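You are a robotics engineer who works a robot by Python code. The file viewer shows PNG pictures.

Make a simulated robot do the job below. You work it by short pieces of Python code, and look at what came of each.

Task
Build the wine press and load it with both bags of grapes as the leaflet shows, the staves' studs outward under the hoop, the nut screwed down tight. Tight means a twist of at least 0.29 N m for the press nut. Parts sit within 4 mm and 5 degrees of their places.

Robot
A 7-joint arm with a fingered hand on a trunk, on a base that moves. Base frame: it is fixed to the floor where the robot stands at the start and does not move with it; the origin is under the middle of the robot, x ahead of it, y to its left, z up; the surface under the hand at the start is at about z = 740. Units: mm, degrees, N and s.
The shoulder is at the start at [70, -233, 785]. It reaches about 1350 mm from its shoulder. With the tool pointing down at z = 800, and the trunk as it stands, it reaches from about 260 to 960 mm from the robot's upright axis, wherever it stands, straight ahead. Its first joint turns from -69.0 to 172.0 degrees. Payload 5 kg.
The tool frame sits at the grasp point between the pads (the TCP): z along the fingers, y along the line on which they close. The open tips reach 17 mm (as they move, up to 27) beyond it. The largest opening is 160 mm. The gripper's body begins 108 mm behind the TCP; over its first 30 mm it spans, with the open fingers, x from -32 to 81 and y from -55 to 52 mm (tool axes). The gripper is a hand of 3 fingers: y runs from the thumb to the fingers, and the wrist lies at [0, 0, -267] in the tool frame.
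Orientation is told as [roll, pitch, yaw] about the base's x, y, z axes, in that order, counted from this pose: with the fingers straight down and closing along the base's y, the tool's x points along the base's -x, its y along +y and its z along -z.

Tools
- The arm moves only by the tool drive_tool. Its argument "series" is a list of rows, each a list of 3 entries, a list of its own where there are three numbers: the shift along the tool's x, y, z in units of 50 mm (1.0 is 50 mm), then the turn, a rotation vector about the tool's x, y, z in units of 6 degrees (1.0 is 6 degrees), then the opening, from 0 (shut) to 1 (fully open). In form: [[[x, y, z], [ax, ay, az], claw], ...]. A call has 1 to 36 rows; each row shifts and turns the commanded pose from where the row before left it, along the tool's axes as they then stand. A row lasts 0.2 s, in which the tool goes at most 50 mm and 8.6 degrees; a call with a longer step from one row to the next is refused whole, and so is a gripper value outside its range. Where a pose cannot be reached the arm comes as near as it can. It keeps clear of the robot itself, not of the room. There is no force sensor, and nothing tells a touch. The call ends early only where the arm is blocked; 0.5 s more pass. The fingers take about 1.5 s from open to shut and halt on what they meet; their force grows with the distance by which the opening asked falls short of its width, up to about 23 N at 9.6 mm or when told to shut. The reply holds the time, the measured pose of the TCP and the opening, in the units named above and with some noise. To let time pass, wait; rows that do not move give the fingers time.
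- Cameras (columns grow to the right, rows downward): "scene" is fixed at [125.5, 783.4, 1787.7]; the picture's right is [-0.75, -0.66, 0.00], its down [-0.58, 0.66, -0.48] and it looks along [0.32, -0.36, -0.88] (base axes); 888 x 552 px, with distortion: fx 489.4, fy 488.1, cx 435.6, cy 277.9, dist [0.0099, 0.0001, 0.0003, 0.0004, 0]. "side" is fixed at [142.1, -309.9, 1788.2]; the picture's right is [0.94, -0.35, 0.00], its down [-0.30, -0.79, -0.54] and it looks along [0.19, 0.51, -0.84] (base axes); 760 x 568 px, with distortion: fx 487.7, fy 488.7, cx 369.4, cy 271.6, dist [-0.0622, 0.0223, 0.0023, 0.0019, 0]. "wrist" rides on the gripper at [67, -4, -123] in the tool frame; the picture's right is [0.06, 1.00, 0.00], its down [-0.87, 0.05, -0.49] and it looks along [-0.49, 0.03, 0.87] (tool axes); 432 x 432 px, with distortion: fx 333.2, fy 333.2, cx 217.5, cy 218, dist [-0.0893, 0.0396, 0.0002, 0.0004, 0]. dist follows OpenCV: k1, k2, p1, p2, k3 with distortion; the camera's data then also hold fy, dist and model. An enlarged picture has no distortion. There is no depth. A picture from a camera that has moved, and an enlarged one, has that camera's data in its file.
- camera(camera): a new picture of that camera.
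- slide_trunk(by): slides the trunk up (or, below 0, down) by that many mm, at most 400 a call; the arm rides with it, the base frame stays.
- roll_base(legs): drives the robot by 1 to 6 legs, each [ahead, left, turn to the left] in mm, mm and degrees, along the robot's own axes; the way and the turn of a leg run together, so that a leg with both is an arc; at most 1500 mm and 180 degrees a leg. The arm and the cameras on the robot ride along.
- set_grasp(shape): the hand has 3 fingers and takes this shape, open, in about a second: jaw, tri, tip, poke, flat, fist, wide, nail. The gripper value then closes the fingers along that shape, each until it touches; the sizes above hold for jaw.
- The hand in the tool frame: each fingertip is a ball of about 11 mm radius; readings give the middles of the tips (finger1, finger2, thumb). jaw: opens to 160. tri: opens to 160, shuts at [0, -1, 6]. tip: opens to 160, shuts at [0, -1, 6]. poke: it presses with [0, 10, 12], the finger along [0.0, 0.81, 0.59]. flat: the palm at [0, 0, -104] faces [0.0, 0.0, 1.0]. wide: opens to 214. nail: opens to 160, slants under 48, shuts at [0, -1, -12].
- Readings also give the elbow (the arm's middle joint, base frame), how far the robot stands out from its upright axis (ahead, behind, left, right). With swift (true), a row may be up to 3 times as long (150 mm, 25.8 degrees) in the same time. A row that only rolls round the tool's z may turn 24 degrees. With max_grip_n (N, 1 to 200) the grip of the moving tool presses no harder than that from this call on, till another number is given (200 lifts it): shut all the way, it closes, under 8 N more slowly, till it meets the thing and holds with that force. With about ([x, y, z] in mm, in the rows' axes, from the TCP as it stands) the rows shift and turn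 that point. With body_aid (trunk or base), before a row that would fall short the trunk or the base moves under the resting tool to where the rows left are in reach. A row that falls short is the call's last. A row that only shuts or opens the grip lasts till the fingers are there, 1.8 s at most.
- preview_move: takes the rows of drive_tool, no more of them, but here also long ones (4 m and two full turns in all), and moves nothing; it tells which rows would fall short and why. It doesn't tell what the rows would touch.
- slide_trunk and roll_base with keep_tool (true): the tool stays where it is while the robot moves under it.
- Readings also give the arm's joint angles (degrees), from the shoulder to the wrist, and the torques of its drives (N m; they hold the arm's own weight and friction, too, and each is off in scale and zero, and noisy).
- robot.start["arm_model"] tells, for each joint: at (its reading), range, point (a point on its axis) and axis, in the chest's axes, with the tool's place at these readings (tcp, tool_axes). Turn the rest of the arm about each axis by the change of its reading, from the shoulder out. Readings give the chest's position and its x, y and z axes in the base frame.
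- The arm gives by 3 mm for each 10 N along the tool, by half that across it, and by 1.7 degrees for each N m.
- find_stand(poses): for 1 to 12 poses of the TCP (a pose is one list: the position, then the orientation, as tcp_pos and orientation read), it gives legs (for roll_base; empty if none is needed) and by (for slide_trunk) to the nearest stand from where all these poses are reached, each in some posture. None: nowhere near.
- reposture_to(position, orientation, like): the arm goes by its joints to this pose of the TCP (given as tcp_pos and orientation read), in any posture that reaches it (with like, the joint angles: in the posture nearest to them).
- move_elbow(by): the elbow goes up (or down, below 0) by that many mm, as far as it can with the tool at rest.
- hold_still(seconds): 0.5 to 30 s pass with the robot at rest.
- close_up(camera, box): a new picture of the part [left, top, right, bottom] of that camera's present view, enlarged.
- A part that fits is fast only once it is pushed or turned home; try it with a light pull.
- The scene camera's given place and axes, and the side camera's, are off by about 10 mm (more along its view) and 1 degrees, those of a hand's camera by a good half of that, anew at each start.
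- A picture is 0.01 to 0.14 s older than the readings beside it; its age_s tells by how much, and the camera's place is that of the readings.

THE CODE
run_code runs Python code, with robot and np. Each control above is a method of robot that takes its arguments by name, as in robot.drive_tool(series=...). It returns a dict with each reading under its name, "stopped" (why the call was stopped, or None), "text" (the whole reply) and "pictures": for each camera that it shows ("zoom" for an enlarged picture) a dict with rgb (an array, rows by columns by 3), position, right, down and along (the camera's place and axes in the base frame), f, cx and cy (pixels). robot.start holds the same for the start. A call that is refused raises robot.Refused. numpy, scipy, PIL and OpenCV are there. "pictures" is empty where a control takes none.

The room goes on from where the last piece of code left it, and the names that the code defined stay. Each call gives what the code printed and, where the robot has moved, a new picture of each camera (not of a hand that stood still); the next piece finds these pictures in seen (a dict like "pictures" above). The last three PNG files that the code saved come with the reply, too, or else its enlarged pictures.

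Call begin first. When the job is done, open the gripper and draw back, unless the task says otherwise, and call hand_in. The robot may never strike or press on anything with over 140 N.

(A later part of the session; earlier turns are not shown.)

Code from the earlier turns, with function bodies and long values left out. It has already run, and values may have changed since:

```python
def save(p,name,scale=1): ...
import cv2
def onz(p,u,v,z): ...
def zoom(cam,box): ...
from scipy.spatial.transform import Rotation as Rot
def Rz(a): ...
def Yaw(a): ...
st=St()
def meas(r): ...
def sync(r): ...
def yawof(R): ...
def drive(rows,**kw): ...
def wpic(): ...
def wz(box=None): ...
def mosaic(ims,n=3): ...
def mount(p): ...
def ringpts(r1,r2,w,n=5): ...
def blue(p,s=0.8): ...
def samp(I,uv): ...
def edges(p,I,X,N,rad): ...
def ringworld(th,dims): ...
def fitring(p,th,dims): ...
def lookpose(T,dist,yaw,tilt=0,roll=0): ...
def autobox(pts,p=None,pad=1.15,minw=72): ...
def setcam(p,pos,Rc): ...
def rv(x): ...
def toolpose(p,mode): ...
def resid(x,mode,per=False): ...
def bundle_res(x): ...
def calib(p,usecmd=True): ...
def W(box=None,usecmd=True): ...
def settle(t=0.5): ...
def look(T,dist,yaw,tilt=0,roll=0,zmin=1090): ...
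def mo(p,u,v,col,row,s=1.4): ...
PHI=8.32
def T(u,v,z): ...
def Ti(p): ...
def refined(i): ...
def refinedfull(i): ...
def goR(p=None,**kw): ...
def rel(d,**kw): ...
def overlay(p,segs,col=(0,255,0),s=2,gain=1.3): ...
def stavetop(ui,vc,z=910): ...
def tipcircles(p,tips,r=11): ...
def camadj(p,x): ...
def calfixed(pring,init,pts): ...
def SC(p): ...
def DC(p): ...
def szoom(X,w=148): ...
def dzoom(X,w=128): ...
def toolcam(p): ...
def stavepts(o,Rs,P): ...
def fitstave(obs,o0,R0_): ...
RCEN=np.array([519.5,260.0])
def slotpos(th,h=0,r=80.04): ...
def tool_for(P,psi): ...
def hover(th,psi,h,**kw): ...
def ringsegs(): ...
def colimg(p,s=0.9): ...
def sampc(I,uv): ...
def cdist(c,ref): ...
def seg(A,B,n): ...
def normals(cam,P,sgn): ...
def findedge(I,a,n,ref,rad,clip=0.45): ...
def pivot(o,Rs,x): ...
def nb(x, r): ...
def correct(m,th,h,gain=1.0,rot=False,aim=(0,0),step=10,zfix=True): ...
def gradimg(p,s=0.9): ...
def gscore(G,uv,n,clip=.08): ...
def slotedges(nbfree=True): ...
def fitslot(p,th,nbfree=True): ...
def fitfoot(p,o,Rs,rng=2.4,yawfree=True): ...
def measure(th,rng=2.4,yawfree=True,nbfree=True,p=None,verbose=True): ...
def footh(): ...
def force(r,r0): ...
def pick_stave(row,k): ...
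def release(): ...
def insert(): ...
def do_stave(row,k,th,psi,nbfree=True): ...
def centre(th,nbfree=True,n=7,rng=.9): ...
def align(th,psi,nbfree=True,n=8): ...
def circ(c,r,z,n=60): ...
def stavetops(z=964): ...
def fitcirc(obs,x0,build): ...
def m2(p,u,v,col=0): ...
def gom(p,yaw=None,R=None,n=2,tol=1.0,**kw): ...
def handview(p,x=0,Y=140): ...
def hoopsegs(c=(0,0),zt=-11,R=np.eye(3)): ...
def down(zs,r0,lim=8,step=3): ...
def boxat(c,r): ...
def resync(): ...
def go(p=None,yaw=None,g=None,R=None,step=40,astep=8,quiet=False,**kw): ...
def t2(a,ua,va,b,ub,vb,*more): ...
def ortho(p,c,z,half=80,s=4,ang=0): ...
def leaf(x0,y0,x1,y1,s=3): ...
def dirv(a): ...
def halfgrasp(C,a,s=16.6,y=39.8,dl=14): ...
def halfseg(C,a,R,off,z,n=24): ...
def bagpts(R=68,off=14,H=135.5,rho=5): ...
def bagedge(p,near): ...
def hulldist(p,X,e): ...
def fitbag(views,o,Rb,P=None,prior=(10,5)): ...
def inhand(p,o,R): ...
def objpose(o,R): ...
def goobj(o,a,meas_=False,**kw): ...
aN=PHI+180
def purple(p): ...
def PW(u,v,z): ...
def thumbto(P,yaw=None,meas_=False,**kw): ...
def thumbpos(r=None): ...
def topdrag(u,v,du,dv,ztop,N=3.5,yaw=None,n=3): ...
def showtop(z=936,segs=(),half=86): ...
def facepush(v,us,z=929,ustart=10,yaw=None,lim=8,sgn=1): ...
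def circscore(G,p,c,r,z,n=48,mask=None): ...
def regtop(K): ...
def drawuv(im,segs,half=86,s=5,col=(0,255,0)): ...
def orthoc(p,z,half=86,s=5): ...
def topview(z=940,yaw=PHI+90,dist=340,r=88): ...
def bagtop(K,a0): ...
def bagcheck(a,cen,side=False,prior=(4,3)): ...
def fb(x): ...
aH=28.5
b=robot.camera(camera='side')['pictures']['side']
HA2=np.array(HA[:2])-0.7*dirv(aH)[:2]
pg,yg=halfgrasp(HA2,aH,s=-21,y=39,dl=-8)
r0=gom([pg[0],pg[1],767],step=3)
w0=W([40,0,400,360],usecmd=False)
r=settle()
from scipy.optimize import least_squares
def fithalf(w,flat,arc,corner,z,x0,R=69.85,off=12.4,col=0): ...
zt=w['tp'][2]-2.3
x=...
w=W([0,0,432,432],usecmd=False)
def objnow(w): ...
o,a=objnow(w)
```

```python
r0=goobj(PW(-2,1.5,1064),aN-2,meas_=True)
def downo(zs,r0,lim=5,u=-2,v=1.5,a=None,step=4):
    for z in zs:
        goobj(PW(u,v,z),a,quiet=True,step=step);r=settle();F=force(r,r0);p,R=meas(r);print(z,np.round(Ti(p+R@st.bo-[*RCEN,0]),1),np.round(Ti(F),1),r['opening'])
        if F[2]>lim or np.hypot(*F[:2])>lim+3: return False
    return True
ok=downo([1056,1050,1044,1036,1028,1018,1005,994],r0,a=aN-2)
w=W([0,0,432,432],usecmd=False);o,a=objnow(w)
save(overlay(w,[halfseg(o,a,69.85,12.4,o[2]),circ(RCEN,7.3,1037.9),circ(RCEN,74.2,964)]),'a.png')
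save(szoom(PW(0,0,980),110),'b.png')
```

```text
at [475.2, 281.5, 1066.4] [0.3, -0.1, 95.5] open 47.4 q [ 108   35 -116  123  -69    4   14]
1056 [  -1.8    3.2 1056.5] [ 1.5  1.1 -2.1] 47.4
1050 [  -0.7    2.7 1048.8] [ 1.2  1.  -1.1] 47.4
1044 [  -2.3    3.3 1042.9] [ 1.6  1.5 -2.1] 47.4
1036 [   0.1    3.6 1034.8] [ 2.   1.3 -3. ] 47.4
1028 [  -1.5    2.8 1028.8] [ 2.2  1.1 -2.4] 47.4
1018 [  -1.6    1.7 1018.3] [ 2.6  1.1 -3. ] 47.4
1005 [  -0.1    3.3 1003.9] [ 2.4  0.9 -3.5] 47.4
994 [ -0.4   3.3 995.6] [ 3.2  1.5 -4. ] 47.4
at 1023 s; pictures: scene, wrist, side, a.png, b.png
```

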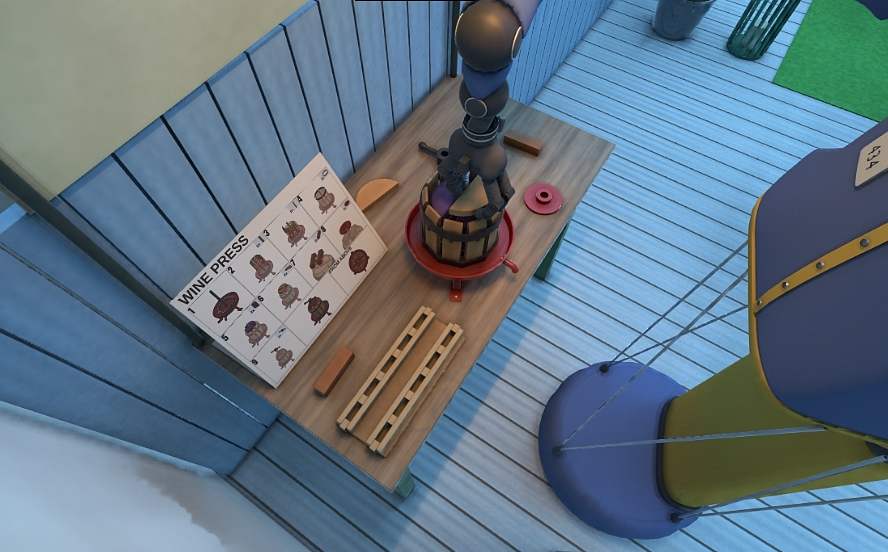

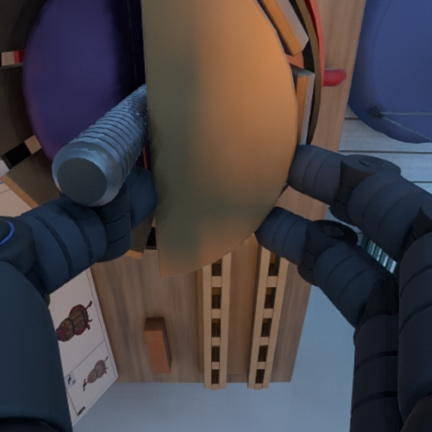

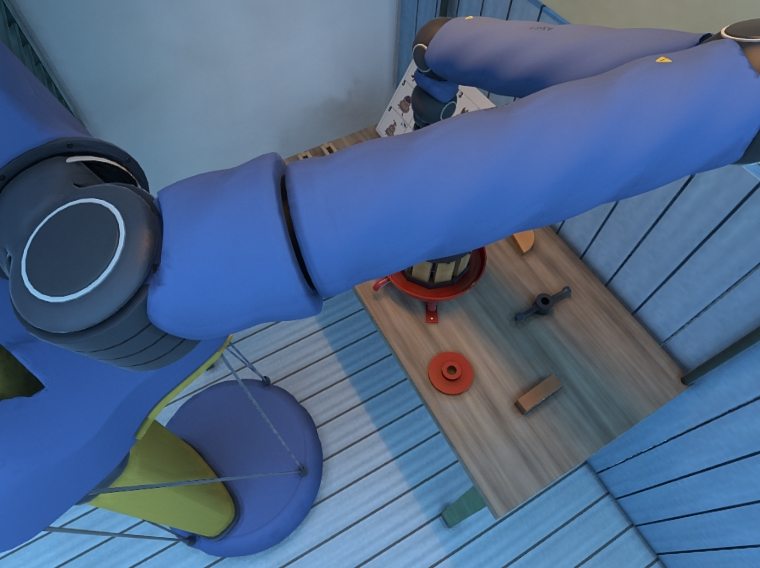

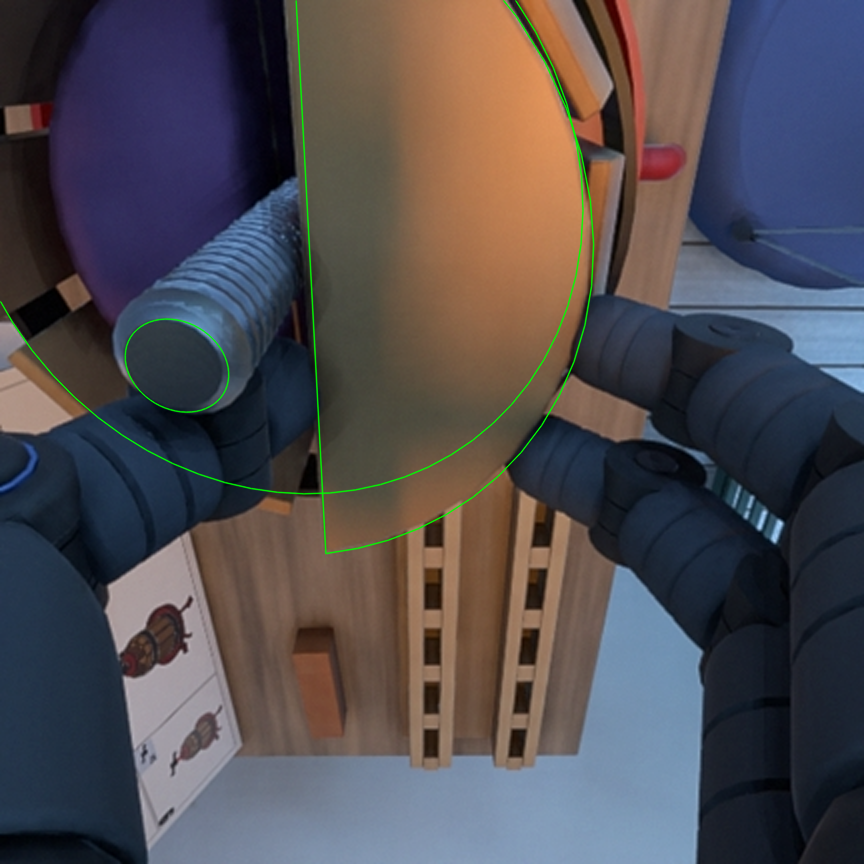

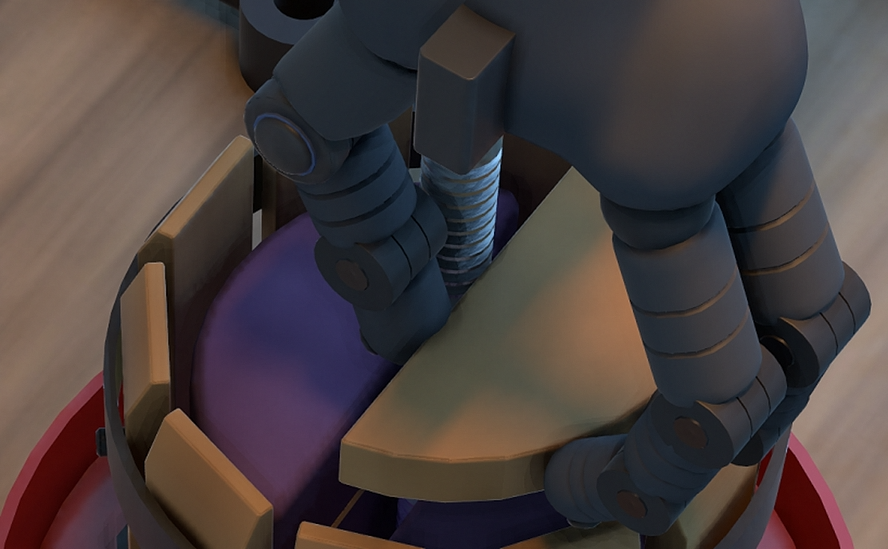

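```python
r0=goobj(PW(-1,0.8,990),aN-2,meas_=True,step=3)
ok=downo([987,984,982,981,980,979,978,977,976],r0,a=aN-2,u=-1,v=0.8,lim=2.5)
w=W([0,0,432,432],usecmd=False);o,a=objnow(w)
save(overlay(w,[halfseg(o,a,69.85,12.4,o[2]),circ(RCEN,7.3,1037.9),circ(RCEN,74.2,964)]),'a.png')
save(szoom(PW(0,0,980),110),'b.png')
```

```text
at [476.2, 281.5, 993.1] [0.3, -0.1, 95.5] open 47.4 q [ 102   34 -119  120  -66   -2   12]
987 [ -0.8  -0.1 986.7] [-0.3 -0.1 -0. ] 47.4
984 [  0.9  -0.5 983.9] [ 0.2  0.9 -0.9] 47.4
982 [  1.7  -2.1 982.4] [-0.   0.5  1.6] 47.4
981 [  1.4  -2.4 982. ] [0.5 0.7 4.6] 47.4
at 1031 s; pictures: scene, wrist, side, a.png, b.png
```

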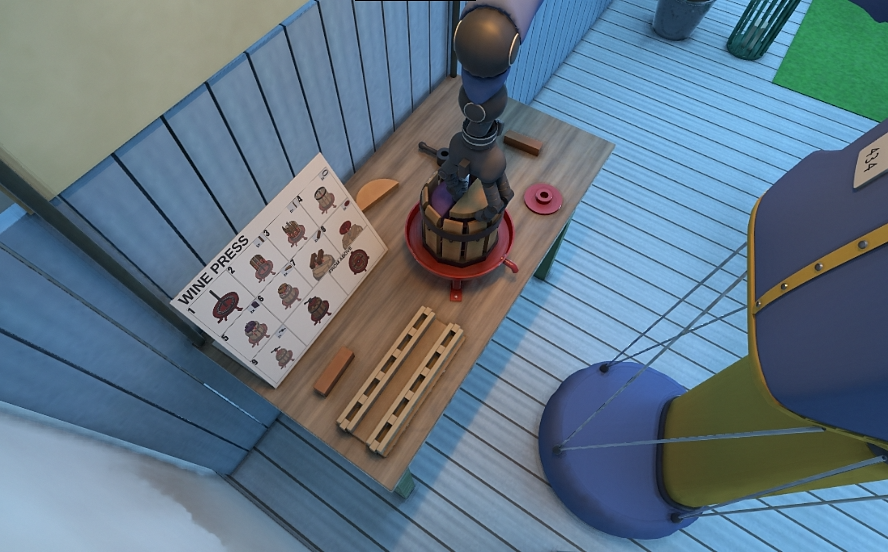

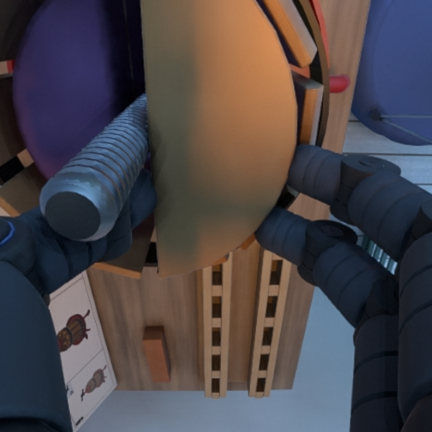

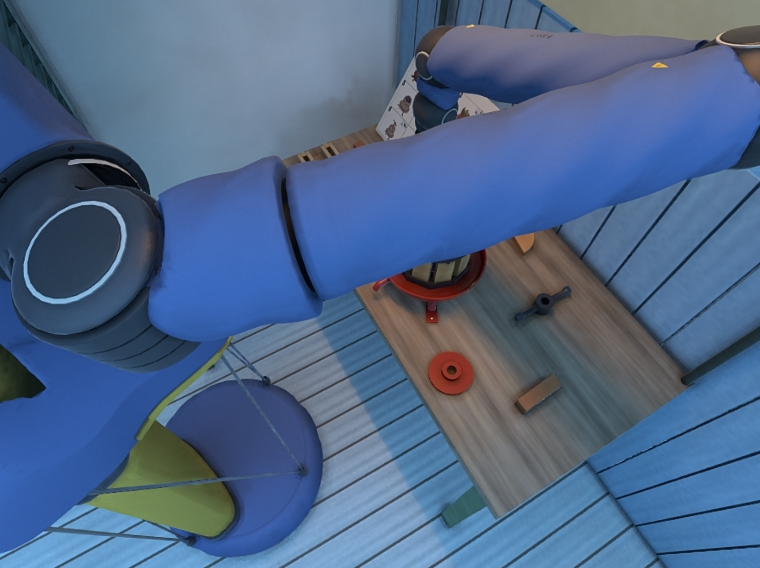

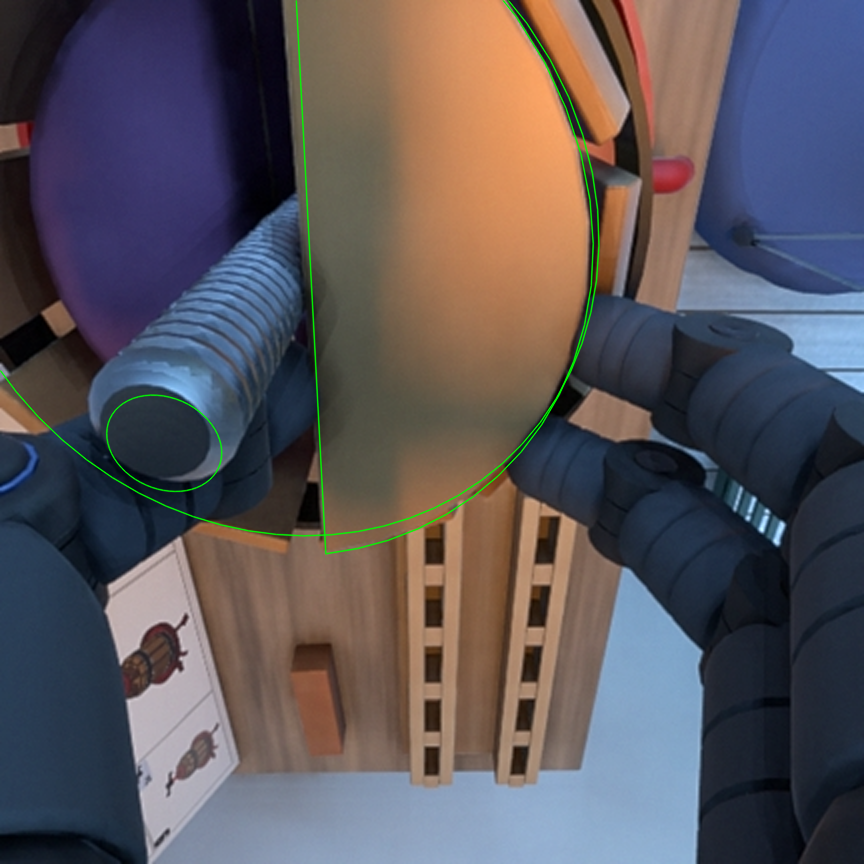

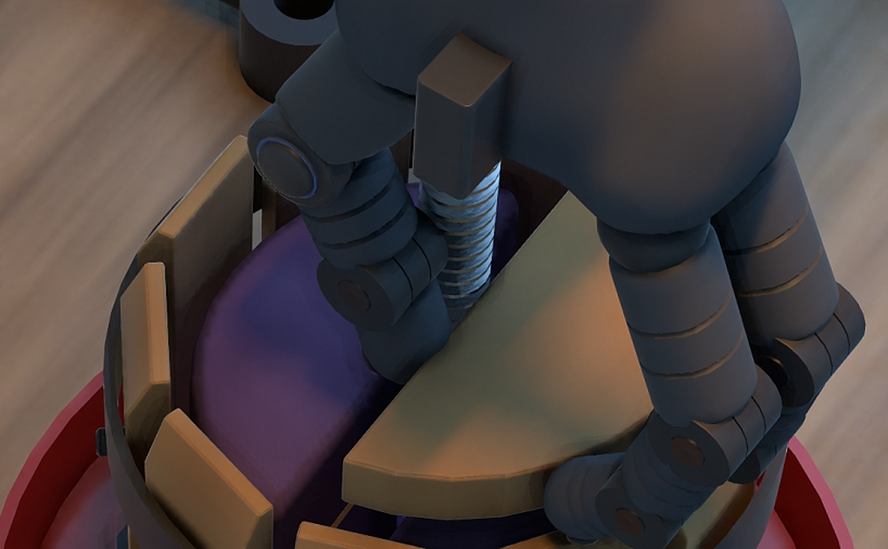

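```python
rel([0,0,2.5],quiet=True)
def objmeas(n=3):
    P=[];A=[]
    for i in range(n):
        rel([0,0,0],quiet=True);p,R=meas(st.last);P.append(Ti(p+R@st.bo-[*RCEN,0]));M=R@st.bR;A.append(np.degrees(np.arctan2(M[1,0],M[0,0]))%360)
    return np.mean(P,0),np.mean(A)
def objmeas(n=3):
    P=[];A=[]
    for i in range(n):
        p,R=meas(rel([0,0,0],quiet=True));P.append(Ti(p+R@st.bo-[*RCEN,0]));M=R@st.bR;A.append(np.degrees(np.arctan2(M[1,0],M[0,0]))%360)
    return np.mean(P,0),np.mean(A)
def objfix(t,tol=0.9,n=4,gain=.7):
    for i in range(n):
        P,a=objmeas();e=np.array(t)-P;print('obj',np.round(P,1),round(a,1))
        if np.abs(e).max()<tol: break
        rel(T(*(e*gain)),quiet=True)
objfix([-1.2,0.5,983.5])
r=goR(g=0.5,quiet=True,max_grip_n=200);r=settle();print(r['opening'])
w=W([0,0,432,432],usecmd=False)
save(overlay(w,[halfseg(RCEN,aN,69.85,12.4,955),circ(RCEN,7.3,1037.9)]),'a.png')
save(szoom(PW(0,0,980),110),'b.png')
```

```text
obj [ -0.1  -2.  982.5] 186.4
obj [ -1.7  -0.6 983. ] 186.4
obj [ -1.9   1.  983.5] 186.4
80.3
at 1037 s; pictures: scene, wrist, side, a.png, b.png
```

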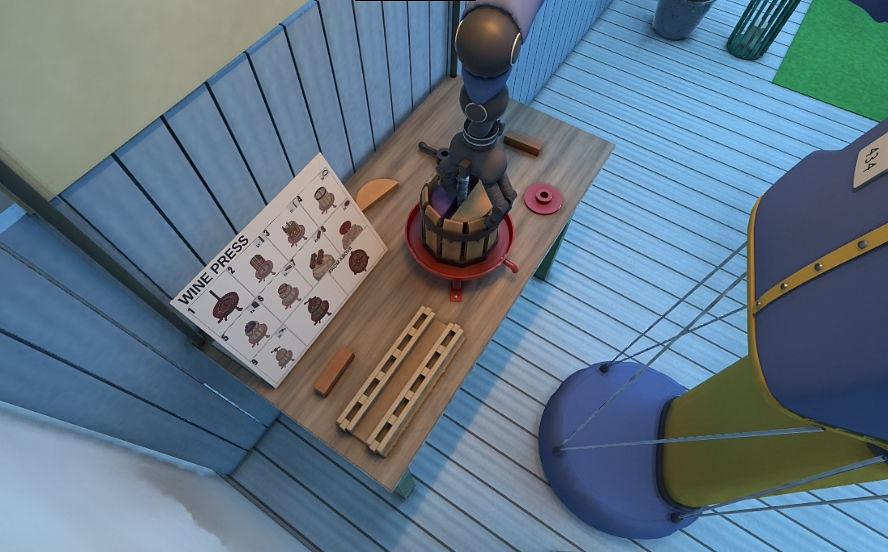

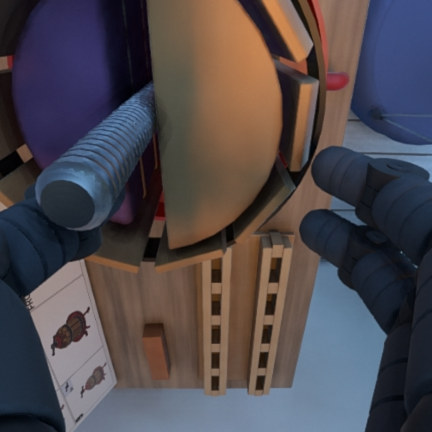

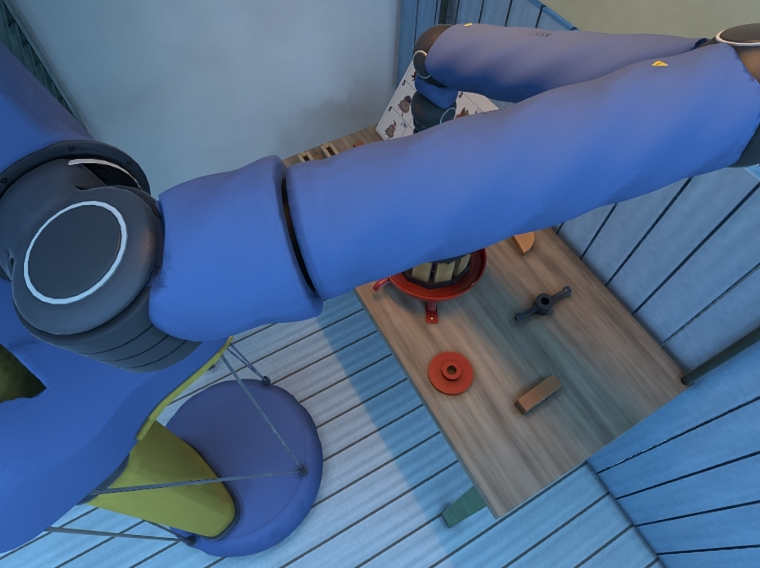

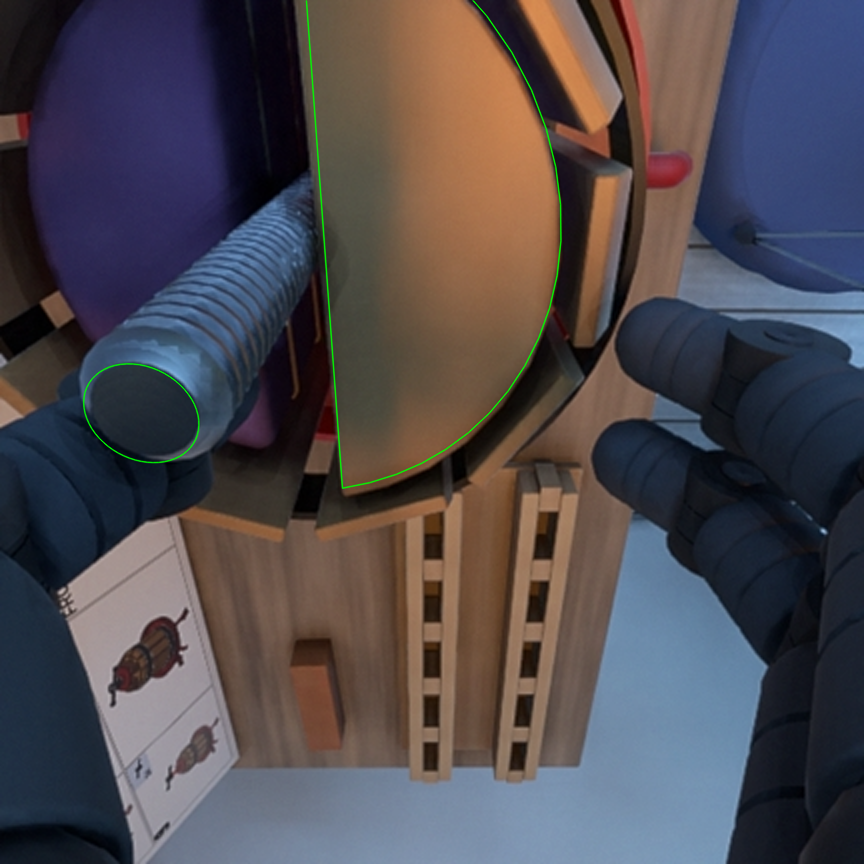

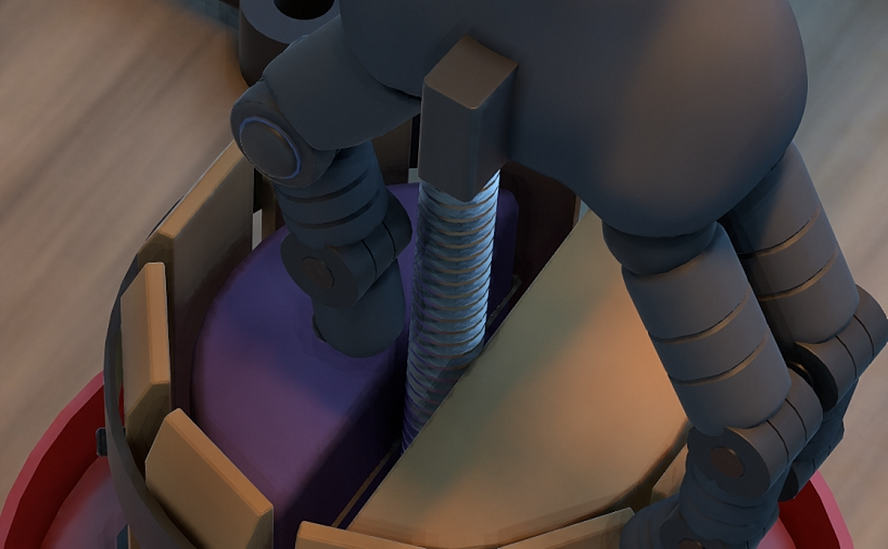

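```python
rel([0,2,40],step=10,quiet=True);rel([0,0,90],step=30,quiet=True)
goR(g=1,quiet=True)
K=topview(955)
im=orthoc(K,955);drawuv(im,[halfseg(RCEN,aN,69.85,12.4,955)]);save(im,'a.png')
look([775,282,756],330,PHI+90,25,0,zmin=1100)
wB=W(boxat([780,282,756],90),usecmd=False);save(wB,'b.png',2)
```

```text
reg [ 0.85  0.5  -0.25]
go [ 783.32  267.59 1100.  ] 98.3 err [-1.12  5.01 -1.2 ] [-0.28 -0.13  0.02] open 159.7 q [ 114    9 -147   74  -72   30  -21]
at 1046 s; pictures: scene, wrist, side, a.png, b.png
```

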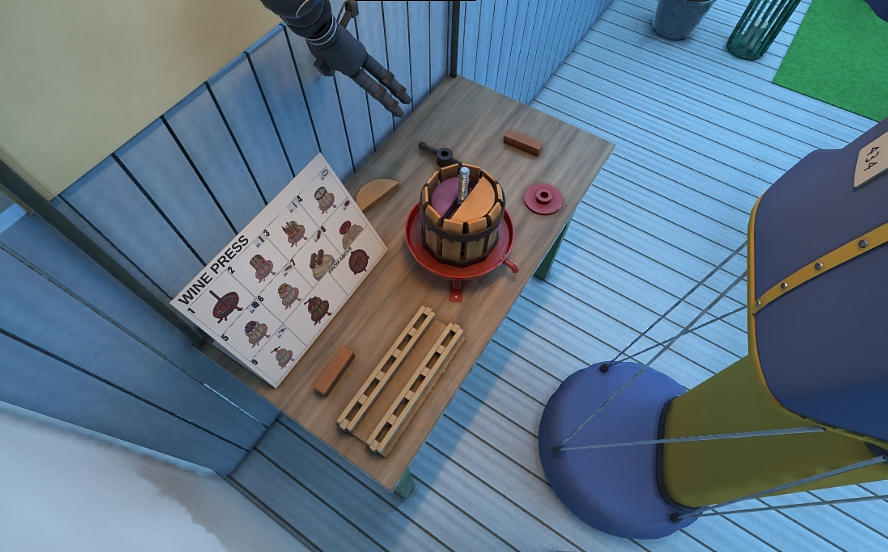

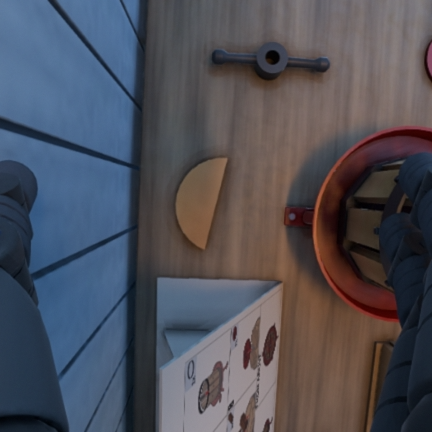

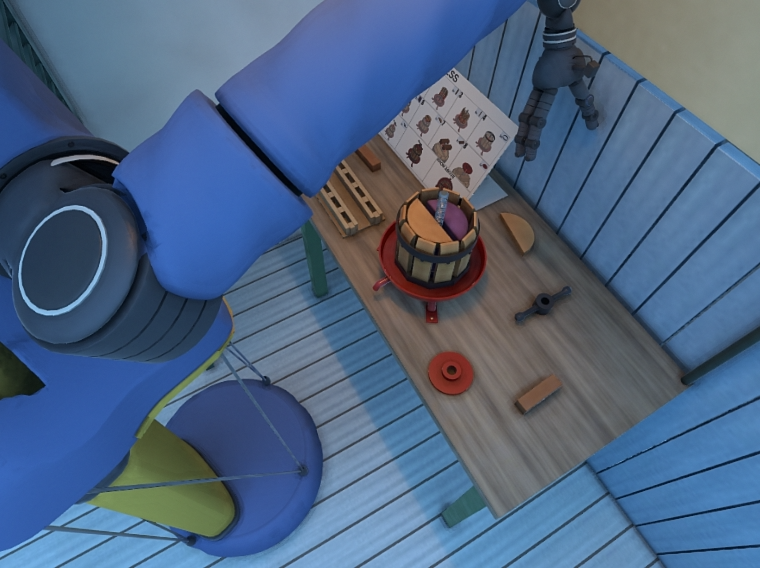

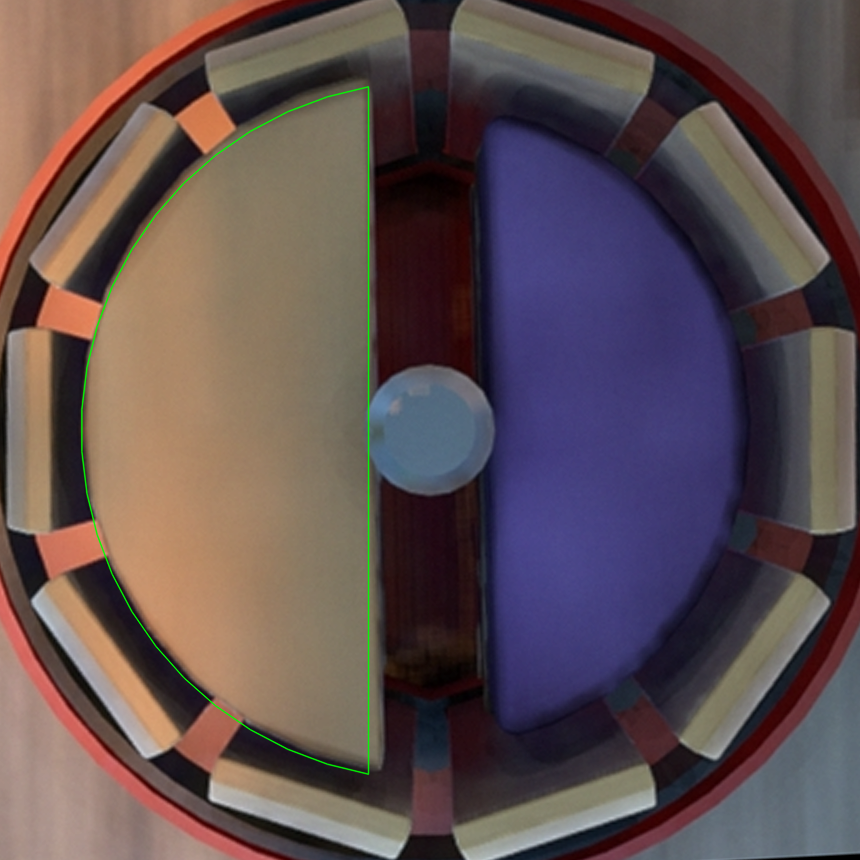

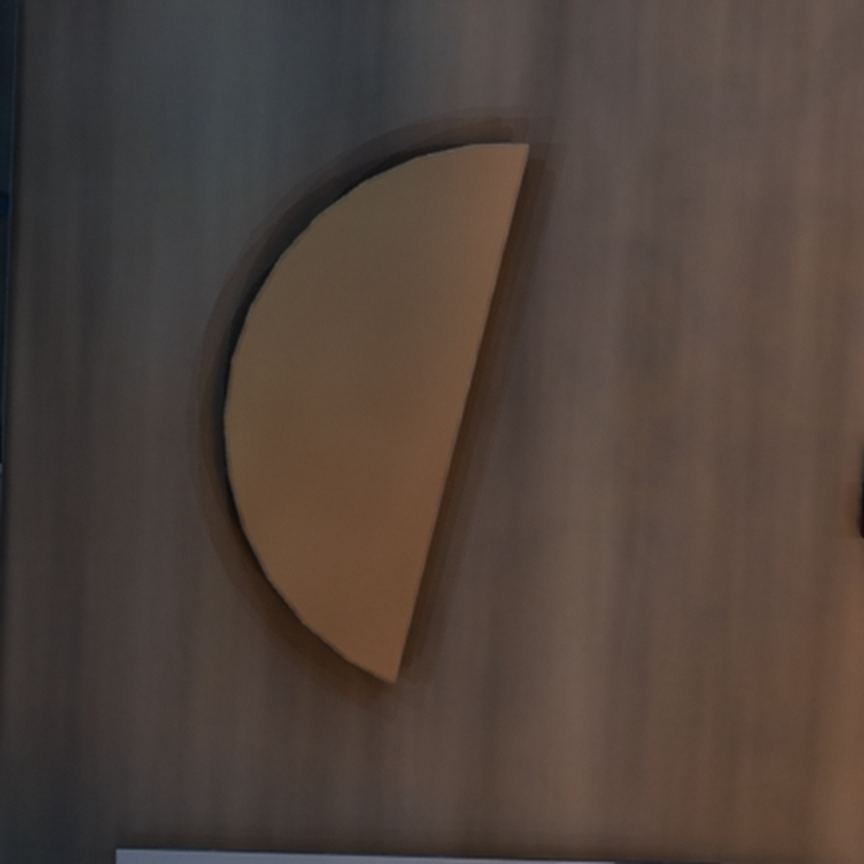

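```python
xB=fithalf(wB,[(463,412)],[(474,144),(358,186),(268,275),(232,360),(224,425),(243,530),(302,623)],[(529,145),(396,684)],756,[760,280,0])
HB=xB[:2];aB=xB[2]
def rowsfor(wps):
    p=st.p.copy();R=st.R.copy();y=st.yaw;rows=[]
    for P,Y in wps:
        P=np.array(P,float);Rt=Yaw(Y);dy=Y-y;n=max(1,int(np.ceil(abs(dy)/45)))
        rem=Rot.from_matrix((Rz(dy)@R).T@Rt).as_rotvec(degrees=True);Rp=R
        for i in range(1,n+1):
            Rn=Rz(dy*i/n)@R@Rot.from_rotvec(rem*i/n,degrees=True).as_matrix()
            rows.append([list(map(float,Rp.T@(P-p)/n/50)),list(map(float,Rot.from_matrix(Rp.T@Rn).as_rotvec(degrees=True)/6)),1.0]);Rp=Rn
        p,R,y=P,Rt,Y
    return rows
for s,dl in [(24.5,0),(-24.5,0)]:
    pg,yg=halfgrasp(HB,aB,s=s,y=38,dl=dl);pp,yp=halfgrasp(RCEN,PHI,s=s,y=38,dl=dl);print(pg,yg,pp,yp)
    for k in (360,0):
        t=robot.preview_move(series=rowsfor([([690,200,1100],98),([690,200,1100],yg+k),([*pg[:2],1100],yg+k),([*pg[:2],758],yg+k),([*pg[:2],1090],yg+k),([*pp[:2],1090],yp+k),([*pp[:2],985],yp+k)]))['text'];print(s,k,t)
```

```text
[760.05 284.51  -2.52] [-0.7 -0.7 -0.7  0.6  0.3  0.3  0.3  0.3  0.5  0.7  0.1 -0. ]
[799.09 307.31   0.  ] -92.5218782111989 [553.55 289.74   0.  ] -81.68
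24.5 360 would fall short: row 5, 6, 7, 8, 9 (row 5: joint 3, 7 at its end (1 is at the shoulder); short by 1.0 mm and 7.0 degrees; another posture of the arm reaches the last pose; with body_aid the robot looks for a place from which the rows are in reach)
fingertips at the last pose, as now bent (base frame): [[644.0, 319.0, 979.0], [648.0, 289.0, 979.0], [465.0, 278.0, 979.0]]
24.5 0 would fall short: row 10, 11 (row 10: joint 5, 7 at its end (1 is at the shoulder); short by 71.0 mm and 3.0 degrees; another posture of the arm reaches the last pose; with body_aid the robot looks for a place from which the rows are in reach)
fingertips at the last pose, as now bent (base frame): [[644.0, 319.0, 979.0], [648.0, 289.0, 979.0], [465.0, 277.0, 979.0]]
[796.93 258.36   0.  ] -92.5218782111989 [560.65 241.26   0.  ] -81.68
-24.5 360 would fall short: row 5, 6, 7, 8, 9, 10 (row 5: joint 3, 7 at its end (1 is at the shoulder); short by 1.0 mm and 7.0 degrees; the last pose is in reach with the trunk moved by 50.0 mm; with body_aid the robot looks for a place from which the rows are in reach)
fingertips at the last pose, as now bent (base frame): [[651.0, 271.0, 979.0], [655.0, 241.0, 979.0], [472.0, 229.0, 979.0]]
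-24.5 0 would fall short: row 10, 11 (row 10: joint 5, 7 at its end (1 is at the shoulder); short by 38.0 mm and 1.0 degrees; another posture of the arm reaches the last pose; with body_aid the robot looks for a place from which the rows are in reach)
fingertips at the last pose, as now bent (base frame): [[651.0, 271.0, 979.0], [655.0, 241.0, 979.0], [472.0, 229.0, 979.0]]
at 1046 s; pictures: scene, wrist, side
```

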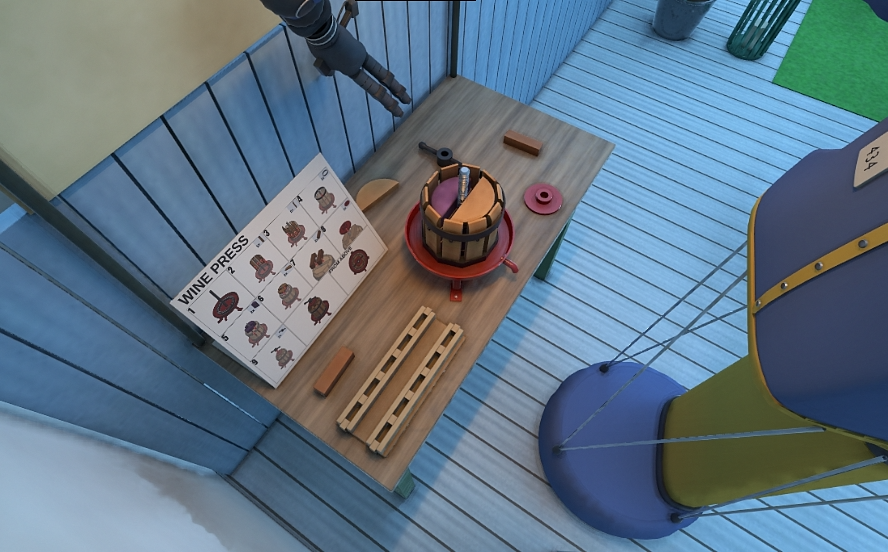

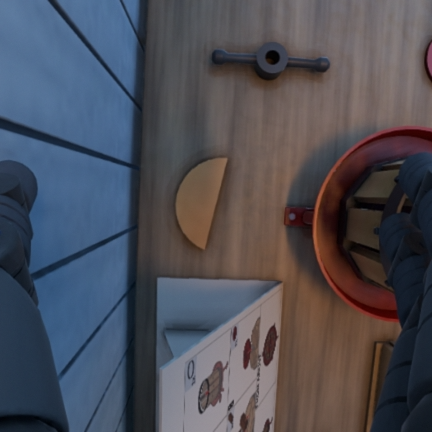

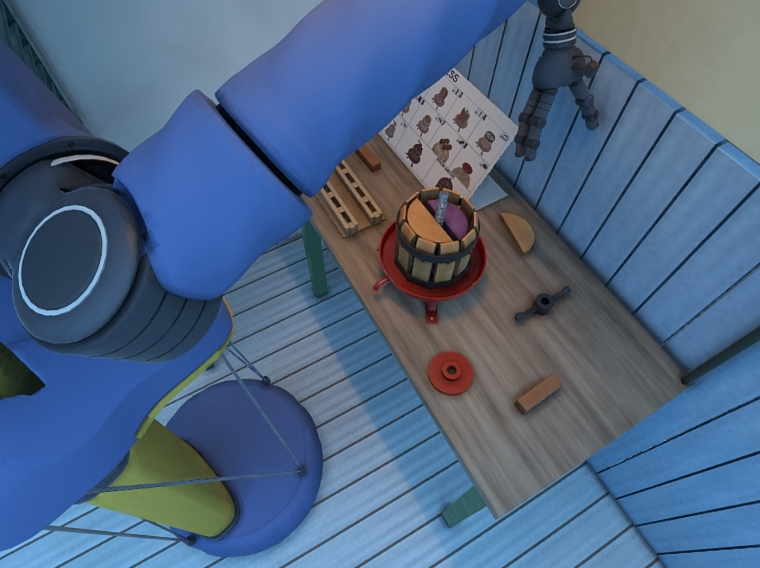

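```python
go([690,180,1100],60)
r=robot.slide_trunk(by=70,keep_tool=True);print(r['text']);resync()
s=-24.5
pg,yg=halfgrasp(HB,aB,s=s,y=38,dl=0);pp,yp=halfgrasp(RCEN,PHI,s=s,y=38,dl=0)
print(robot.preview_move(series=rowsfor([([690,180,1100],yg),([*pg[:2],1100],yg),([*pg[:2],758],yg),([*pg[:2],900],yg),([700,150,1090],yg)]))['text'])
print(robot.preview_move(series=rowsfor([([*pp[:2],1090],250),([*pp[:2],1090],260),([*pp[:2],1090],270),([*pp[:2],1090],278),([*pp[:2],985],278),([*pp[:2],985],283),([*pp[:2],985],288)]))['text'])
```

```text
go [ 690.  180. 1100.] 60 err [ 2.6 -0.1  0.5] [-0.11 -0.4  -0.  ] open 159.7 q [ 116   42 -128  102  -67   14   21]
t: 1049.7
tcp_pos: [692.6, 179.8, 1100.1]
orientation: [-0.3, 0.0, 59.9]
opening: 159.7
shape: jaw
fingertips: [[14.9, 91.0, 6.0], [-15.7, 91.2, 6.4], [0.2, -91.9, 4.8]]
joint angles: [110.7, 41.9, -128.7, 101.0, -63.4, 9.7, 21.3]
joint torques: [44.56, -5.8, 17.67, 1.62, 0.15, 0.25, 0.23]
elbow: [534.2, -174.7, 1647.6]
trunk travel left (down, up): [-903.0, 37.0]
robot x, y, heading: [-154.0, 146.6, 25.2]
stands out: [851.0, 280.0, 280.0, 695.0]
chest position: [-143.3, 145.9, 1512.6]
chest axes: [[0.9062, 0.4229, -0.0048], [-0.4229, 0.9062, 0.0044], [0.0062, -0.002, 1.0]]
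every row is in reach
fingertips at the last pose, as now bent (base frame): [[791.0, 163.0, 1083.0], [790.0, 133.0, 1083.0], [608.0, 156.0, 1085.0]]
would fall short: row 9, 10, 11 (row 9: joint 3, 7 at its end (1 is at the shoulder); short by 94.0 mm and 3.0 degrees; another posture of the arm reaches the last pose; with body_aid the robot looks for a place from which the rows are in reach)
fingertips at the last pose, as now bent (base frame): [[642.0, 286.0, 979.0], [651.0, 257.0, 979.0], [472.0, 215.0, 981.0]]
at 1050 s; pictures: scene, wrist, side
```

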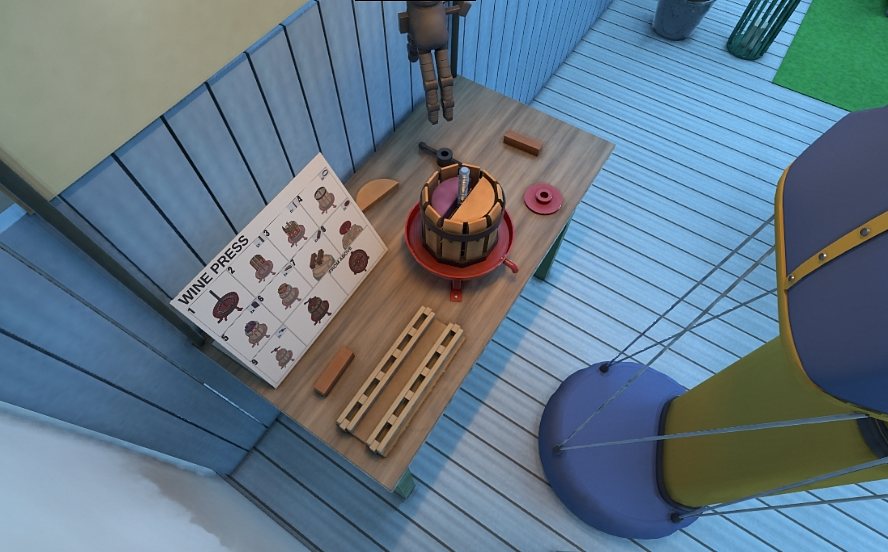

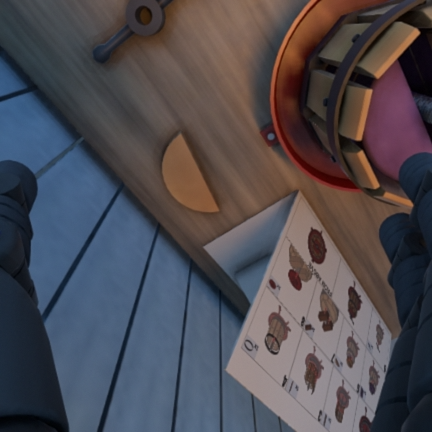

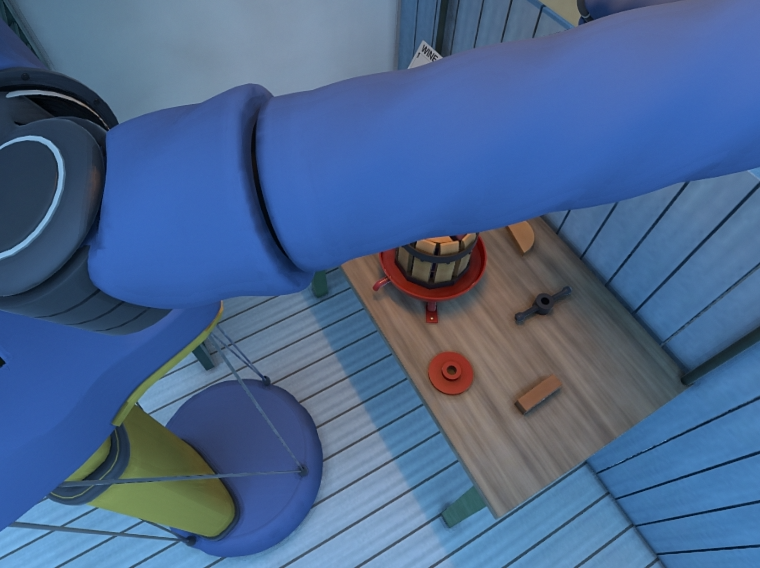

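```python
r=robot.roll_base(legs=[[67,220,0]],keep_tool=True);print(r['text']);resync()
print(robot.preview_move(series=rowsfor([([690,180,1100],yg),([*pg[:2],1100],yg),([*pg[:2],758],yg),([*pg[:2],900],yg),([750,230,1090],yg),([*pp[:2],1090],yp),([*pp[:2],985],yp)]))['text'])
```

```text
t: 1055.9
tcp_pos: [693.6, 181.4, 1101.2]
orientation: [-0.5, -0.1, 60.2]
opening: 159.7
shape: jaw
fingertips: [[14.9, 91.0, 6.0], [-15.7, 91.2, 6.4], [0.2, -91.9, 4.8]]
joint angles: [113.7, 51.0, -132.2, 102.5, -64.2, 8.6, 13.1]
joint torques: [40.73, -10.73, 18.12, 1.62, 0.16, 0.3, 0.18]
elbow: [492.6, -157.9, 1640.0]
trunk travel left (down, up): [-905.0, 35.0]
robot x, y, heading: [-166.8, 254.7, 25.2]
stands out: [819.0, 280.0, 280.0, 762.0]
chest position: [-159.1, 251.0, 1514.6]
chest axes: [[0.9052, 0.4249, -0.0043], [-0.4249, 0.9052, 0.005], [0.0061, -0.0027, 1.0]]
stopped in leg 1: the robot was blocked (the scanner: something stands in the base's way); the commanded pose is now the measured one
every row is in reach
fingertips at the last pose, as now bent (base frame): [[648.0, 269.0, 978.0], [652.0, 240.0, 978.0], [469.0, 228.0, 979.0]]
at 1056 s; pictures: scene, wrist, side
```

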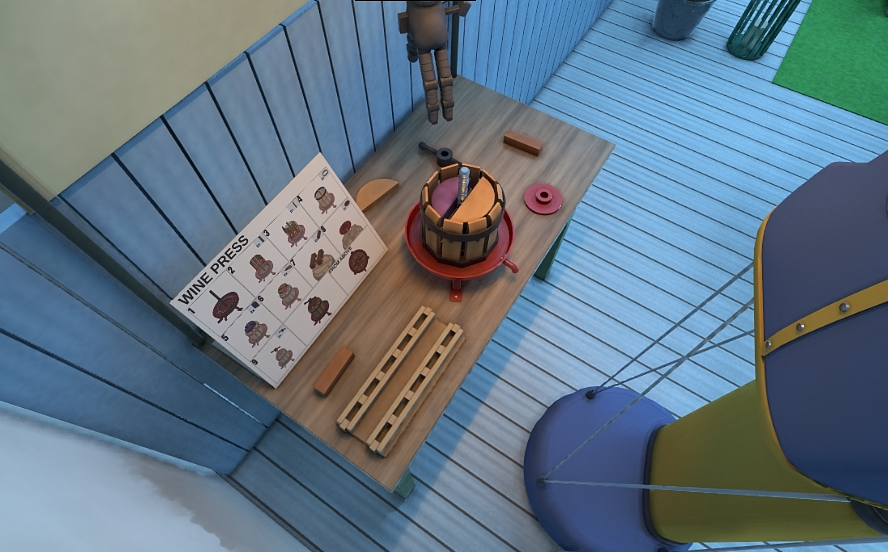

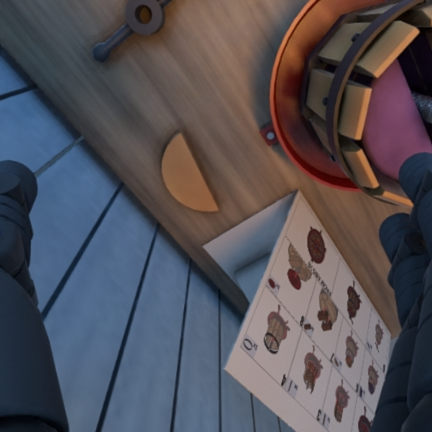

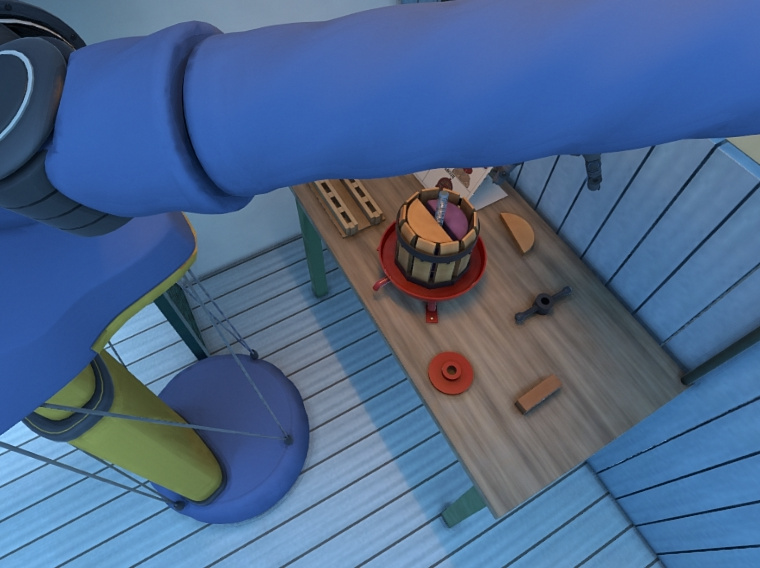

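```python
z=zoom('side',[90,240,290,440]);save(np.clip(z['rgb']*1.5,0,255).astype(np.uint8),'a.png',1.3)
z2=zoom('side',[0,0,760,568]);
save(mosaic([cv2.resize(b['rgb'][240:440,90:290],None,fx=4,fy=4,interpolation=cv2.INTER_CUBIC),cv2.resize(seen['side']['rgb'][240:440,90:290],None,fx=4,fy=4,interpolation=cv2.INTER_CUBIC)],2),'b.png')
print(robot.start['pictures'].keys());save(robot.start['pictures']['side'],'c.png',1.4)
```

```text
dict_keys(['scene', 'wrist', 'side'])
at 1056 s; pictures: a.png, b.png, c.png
```

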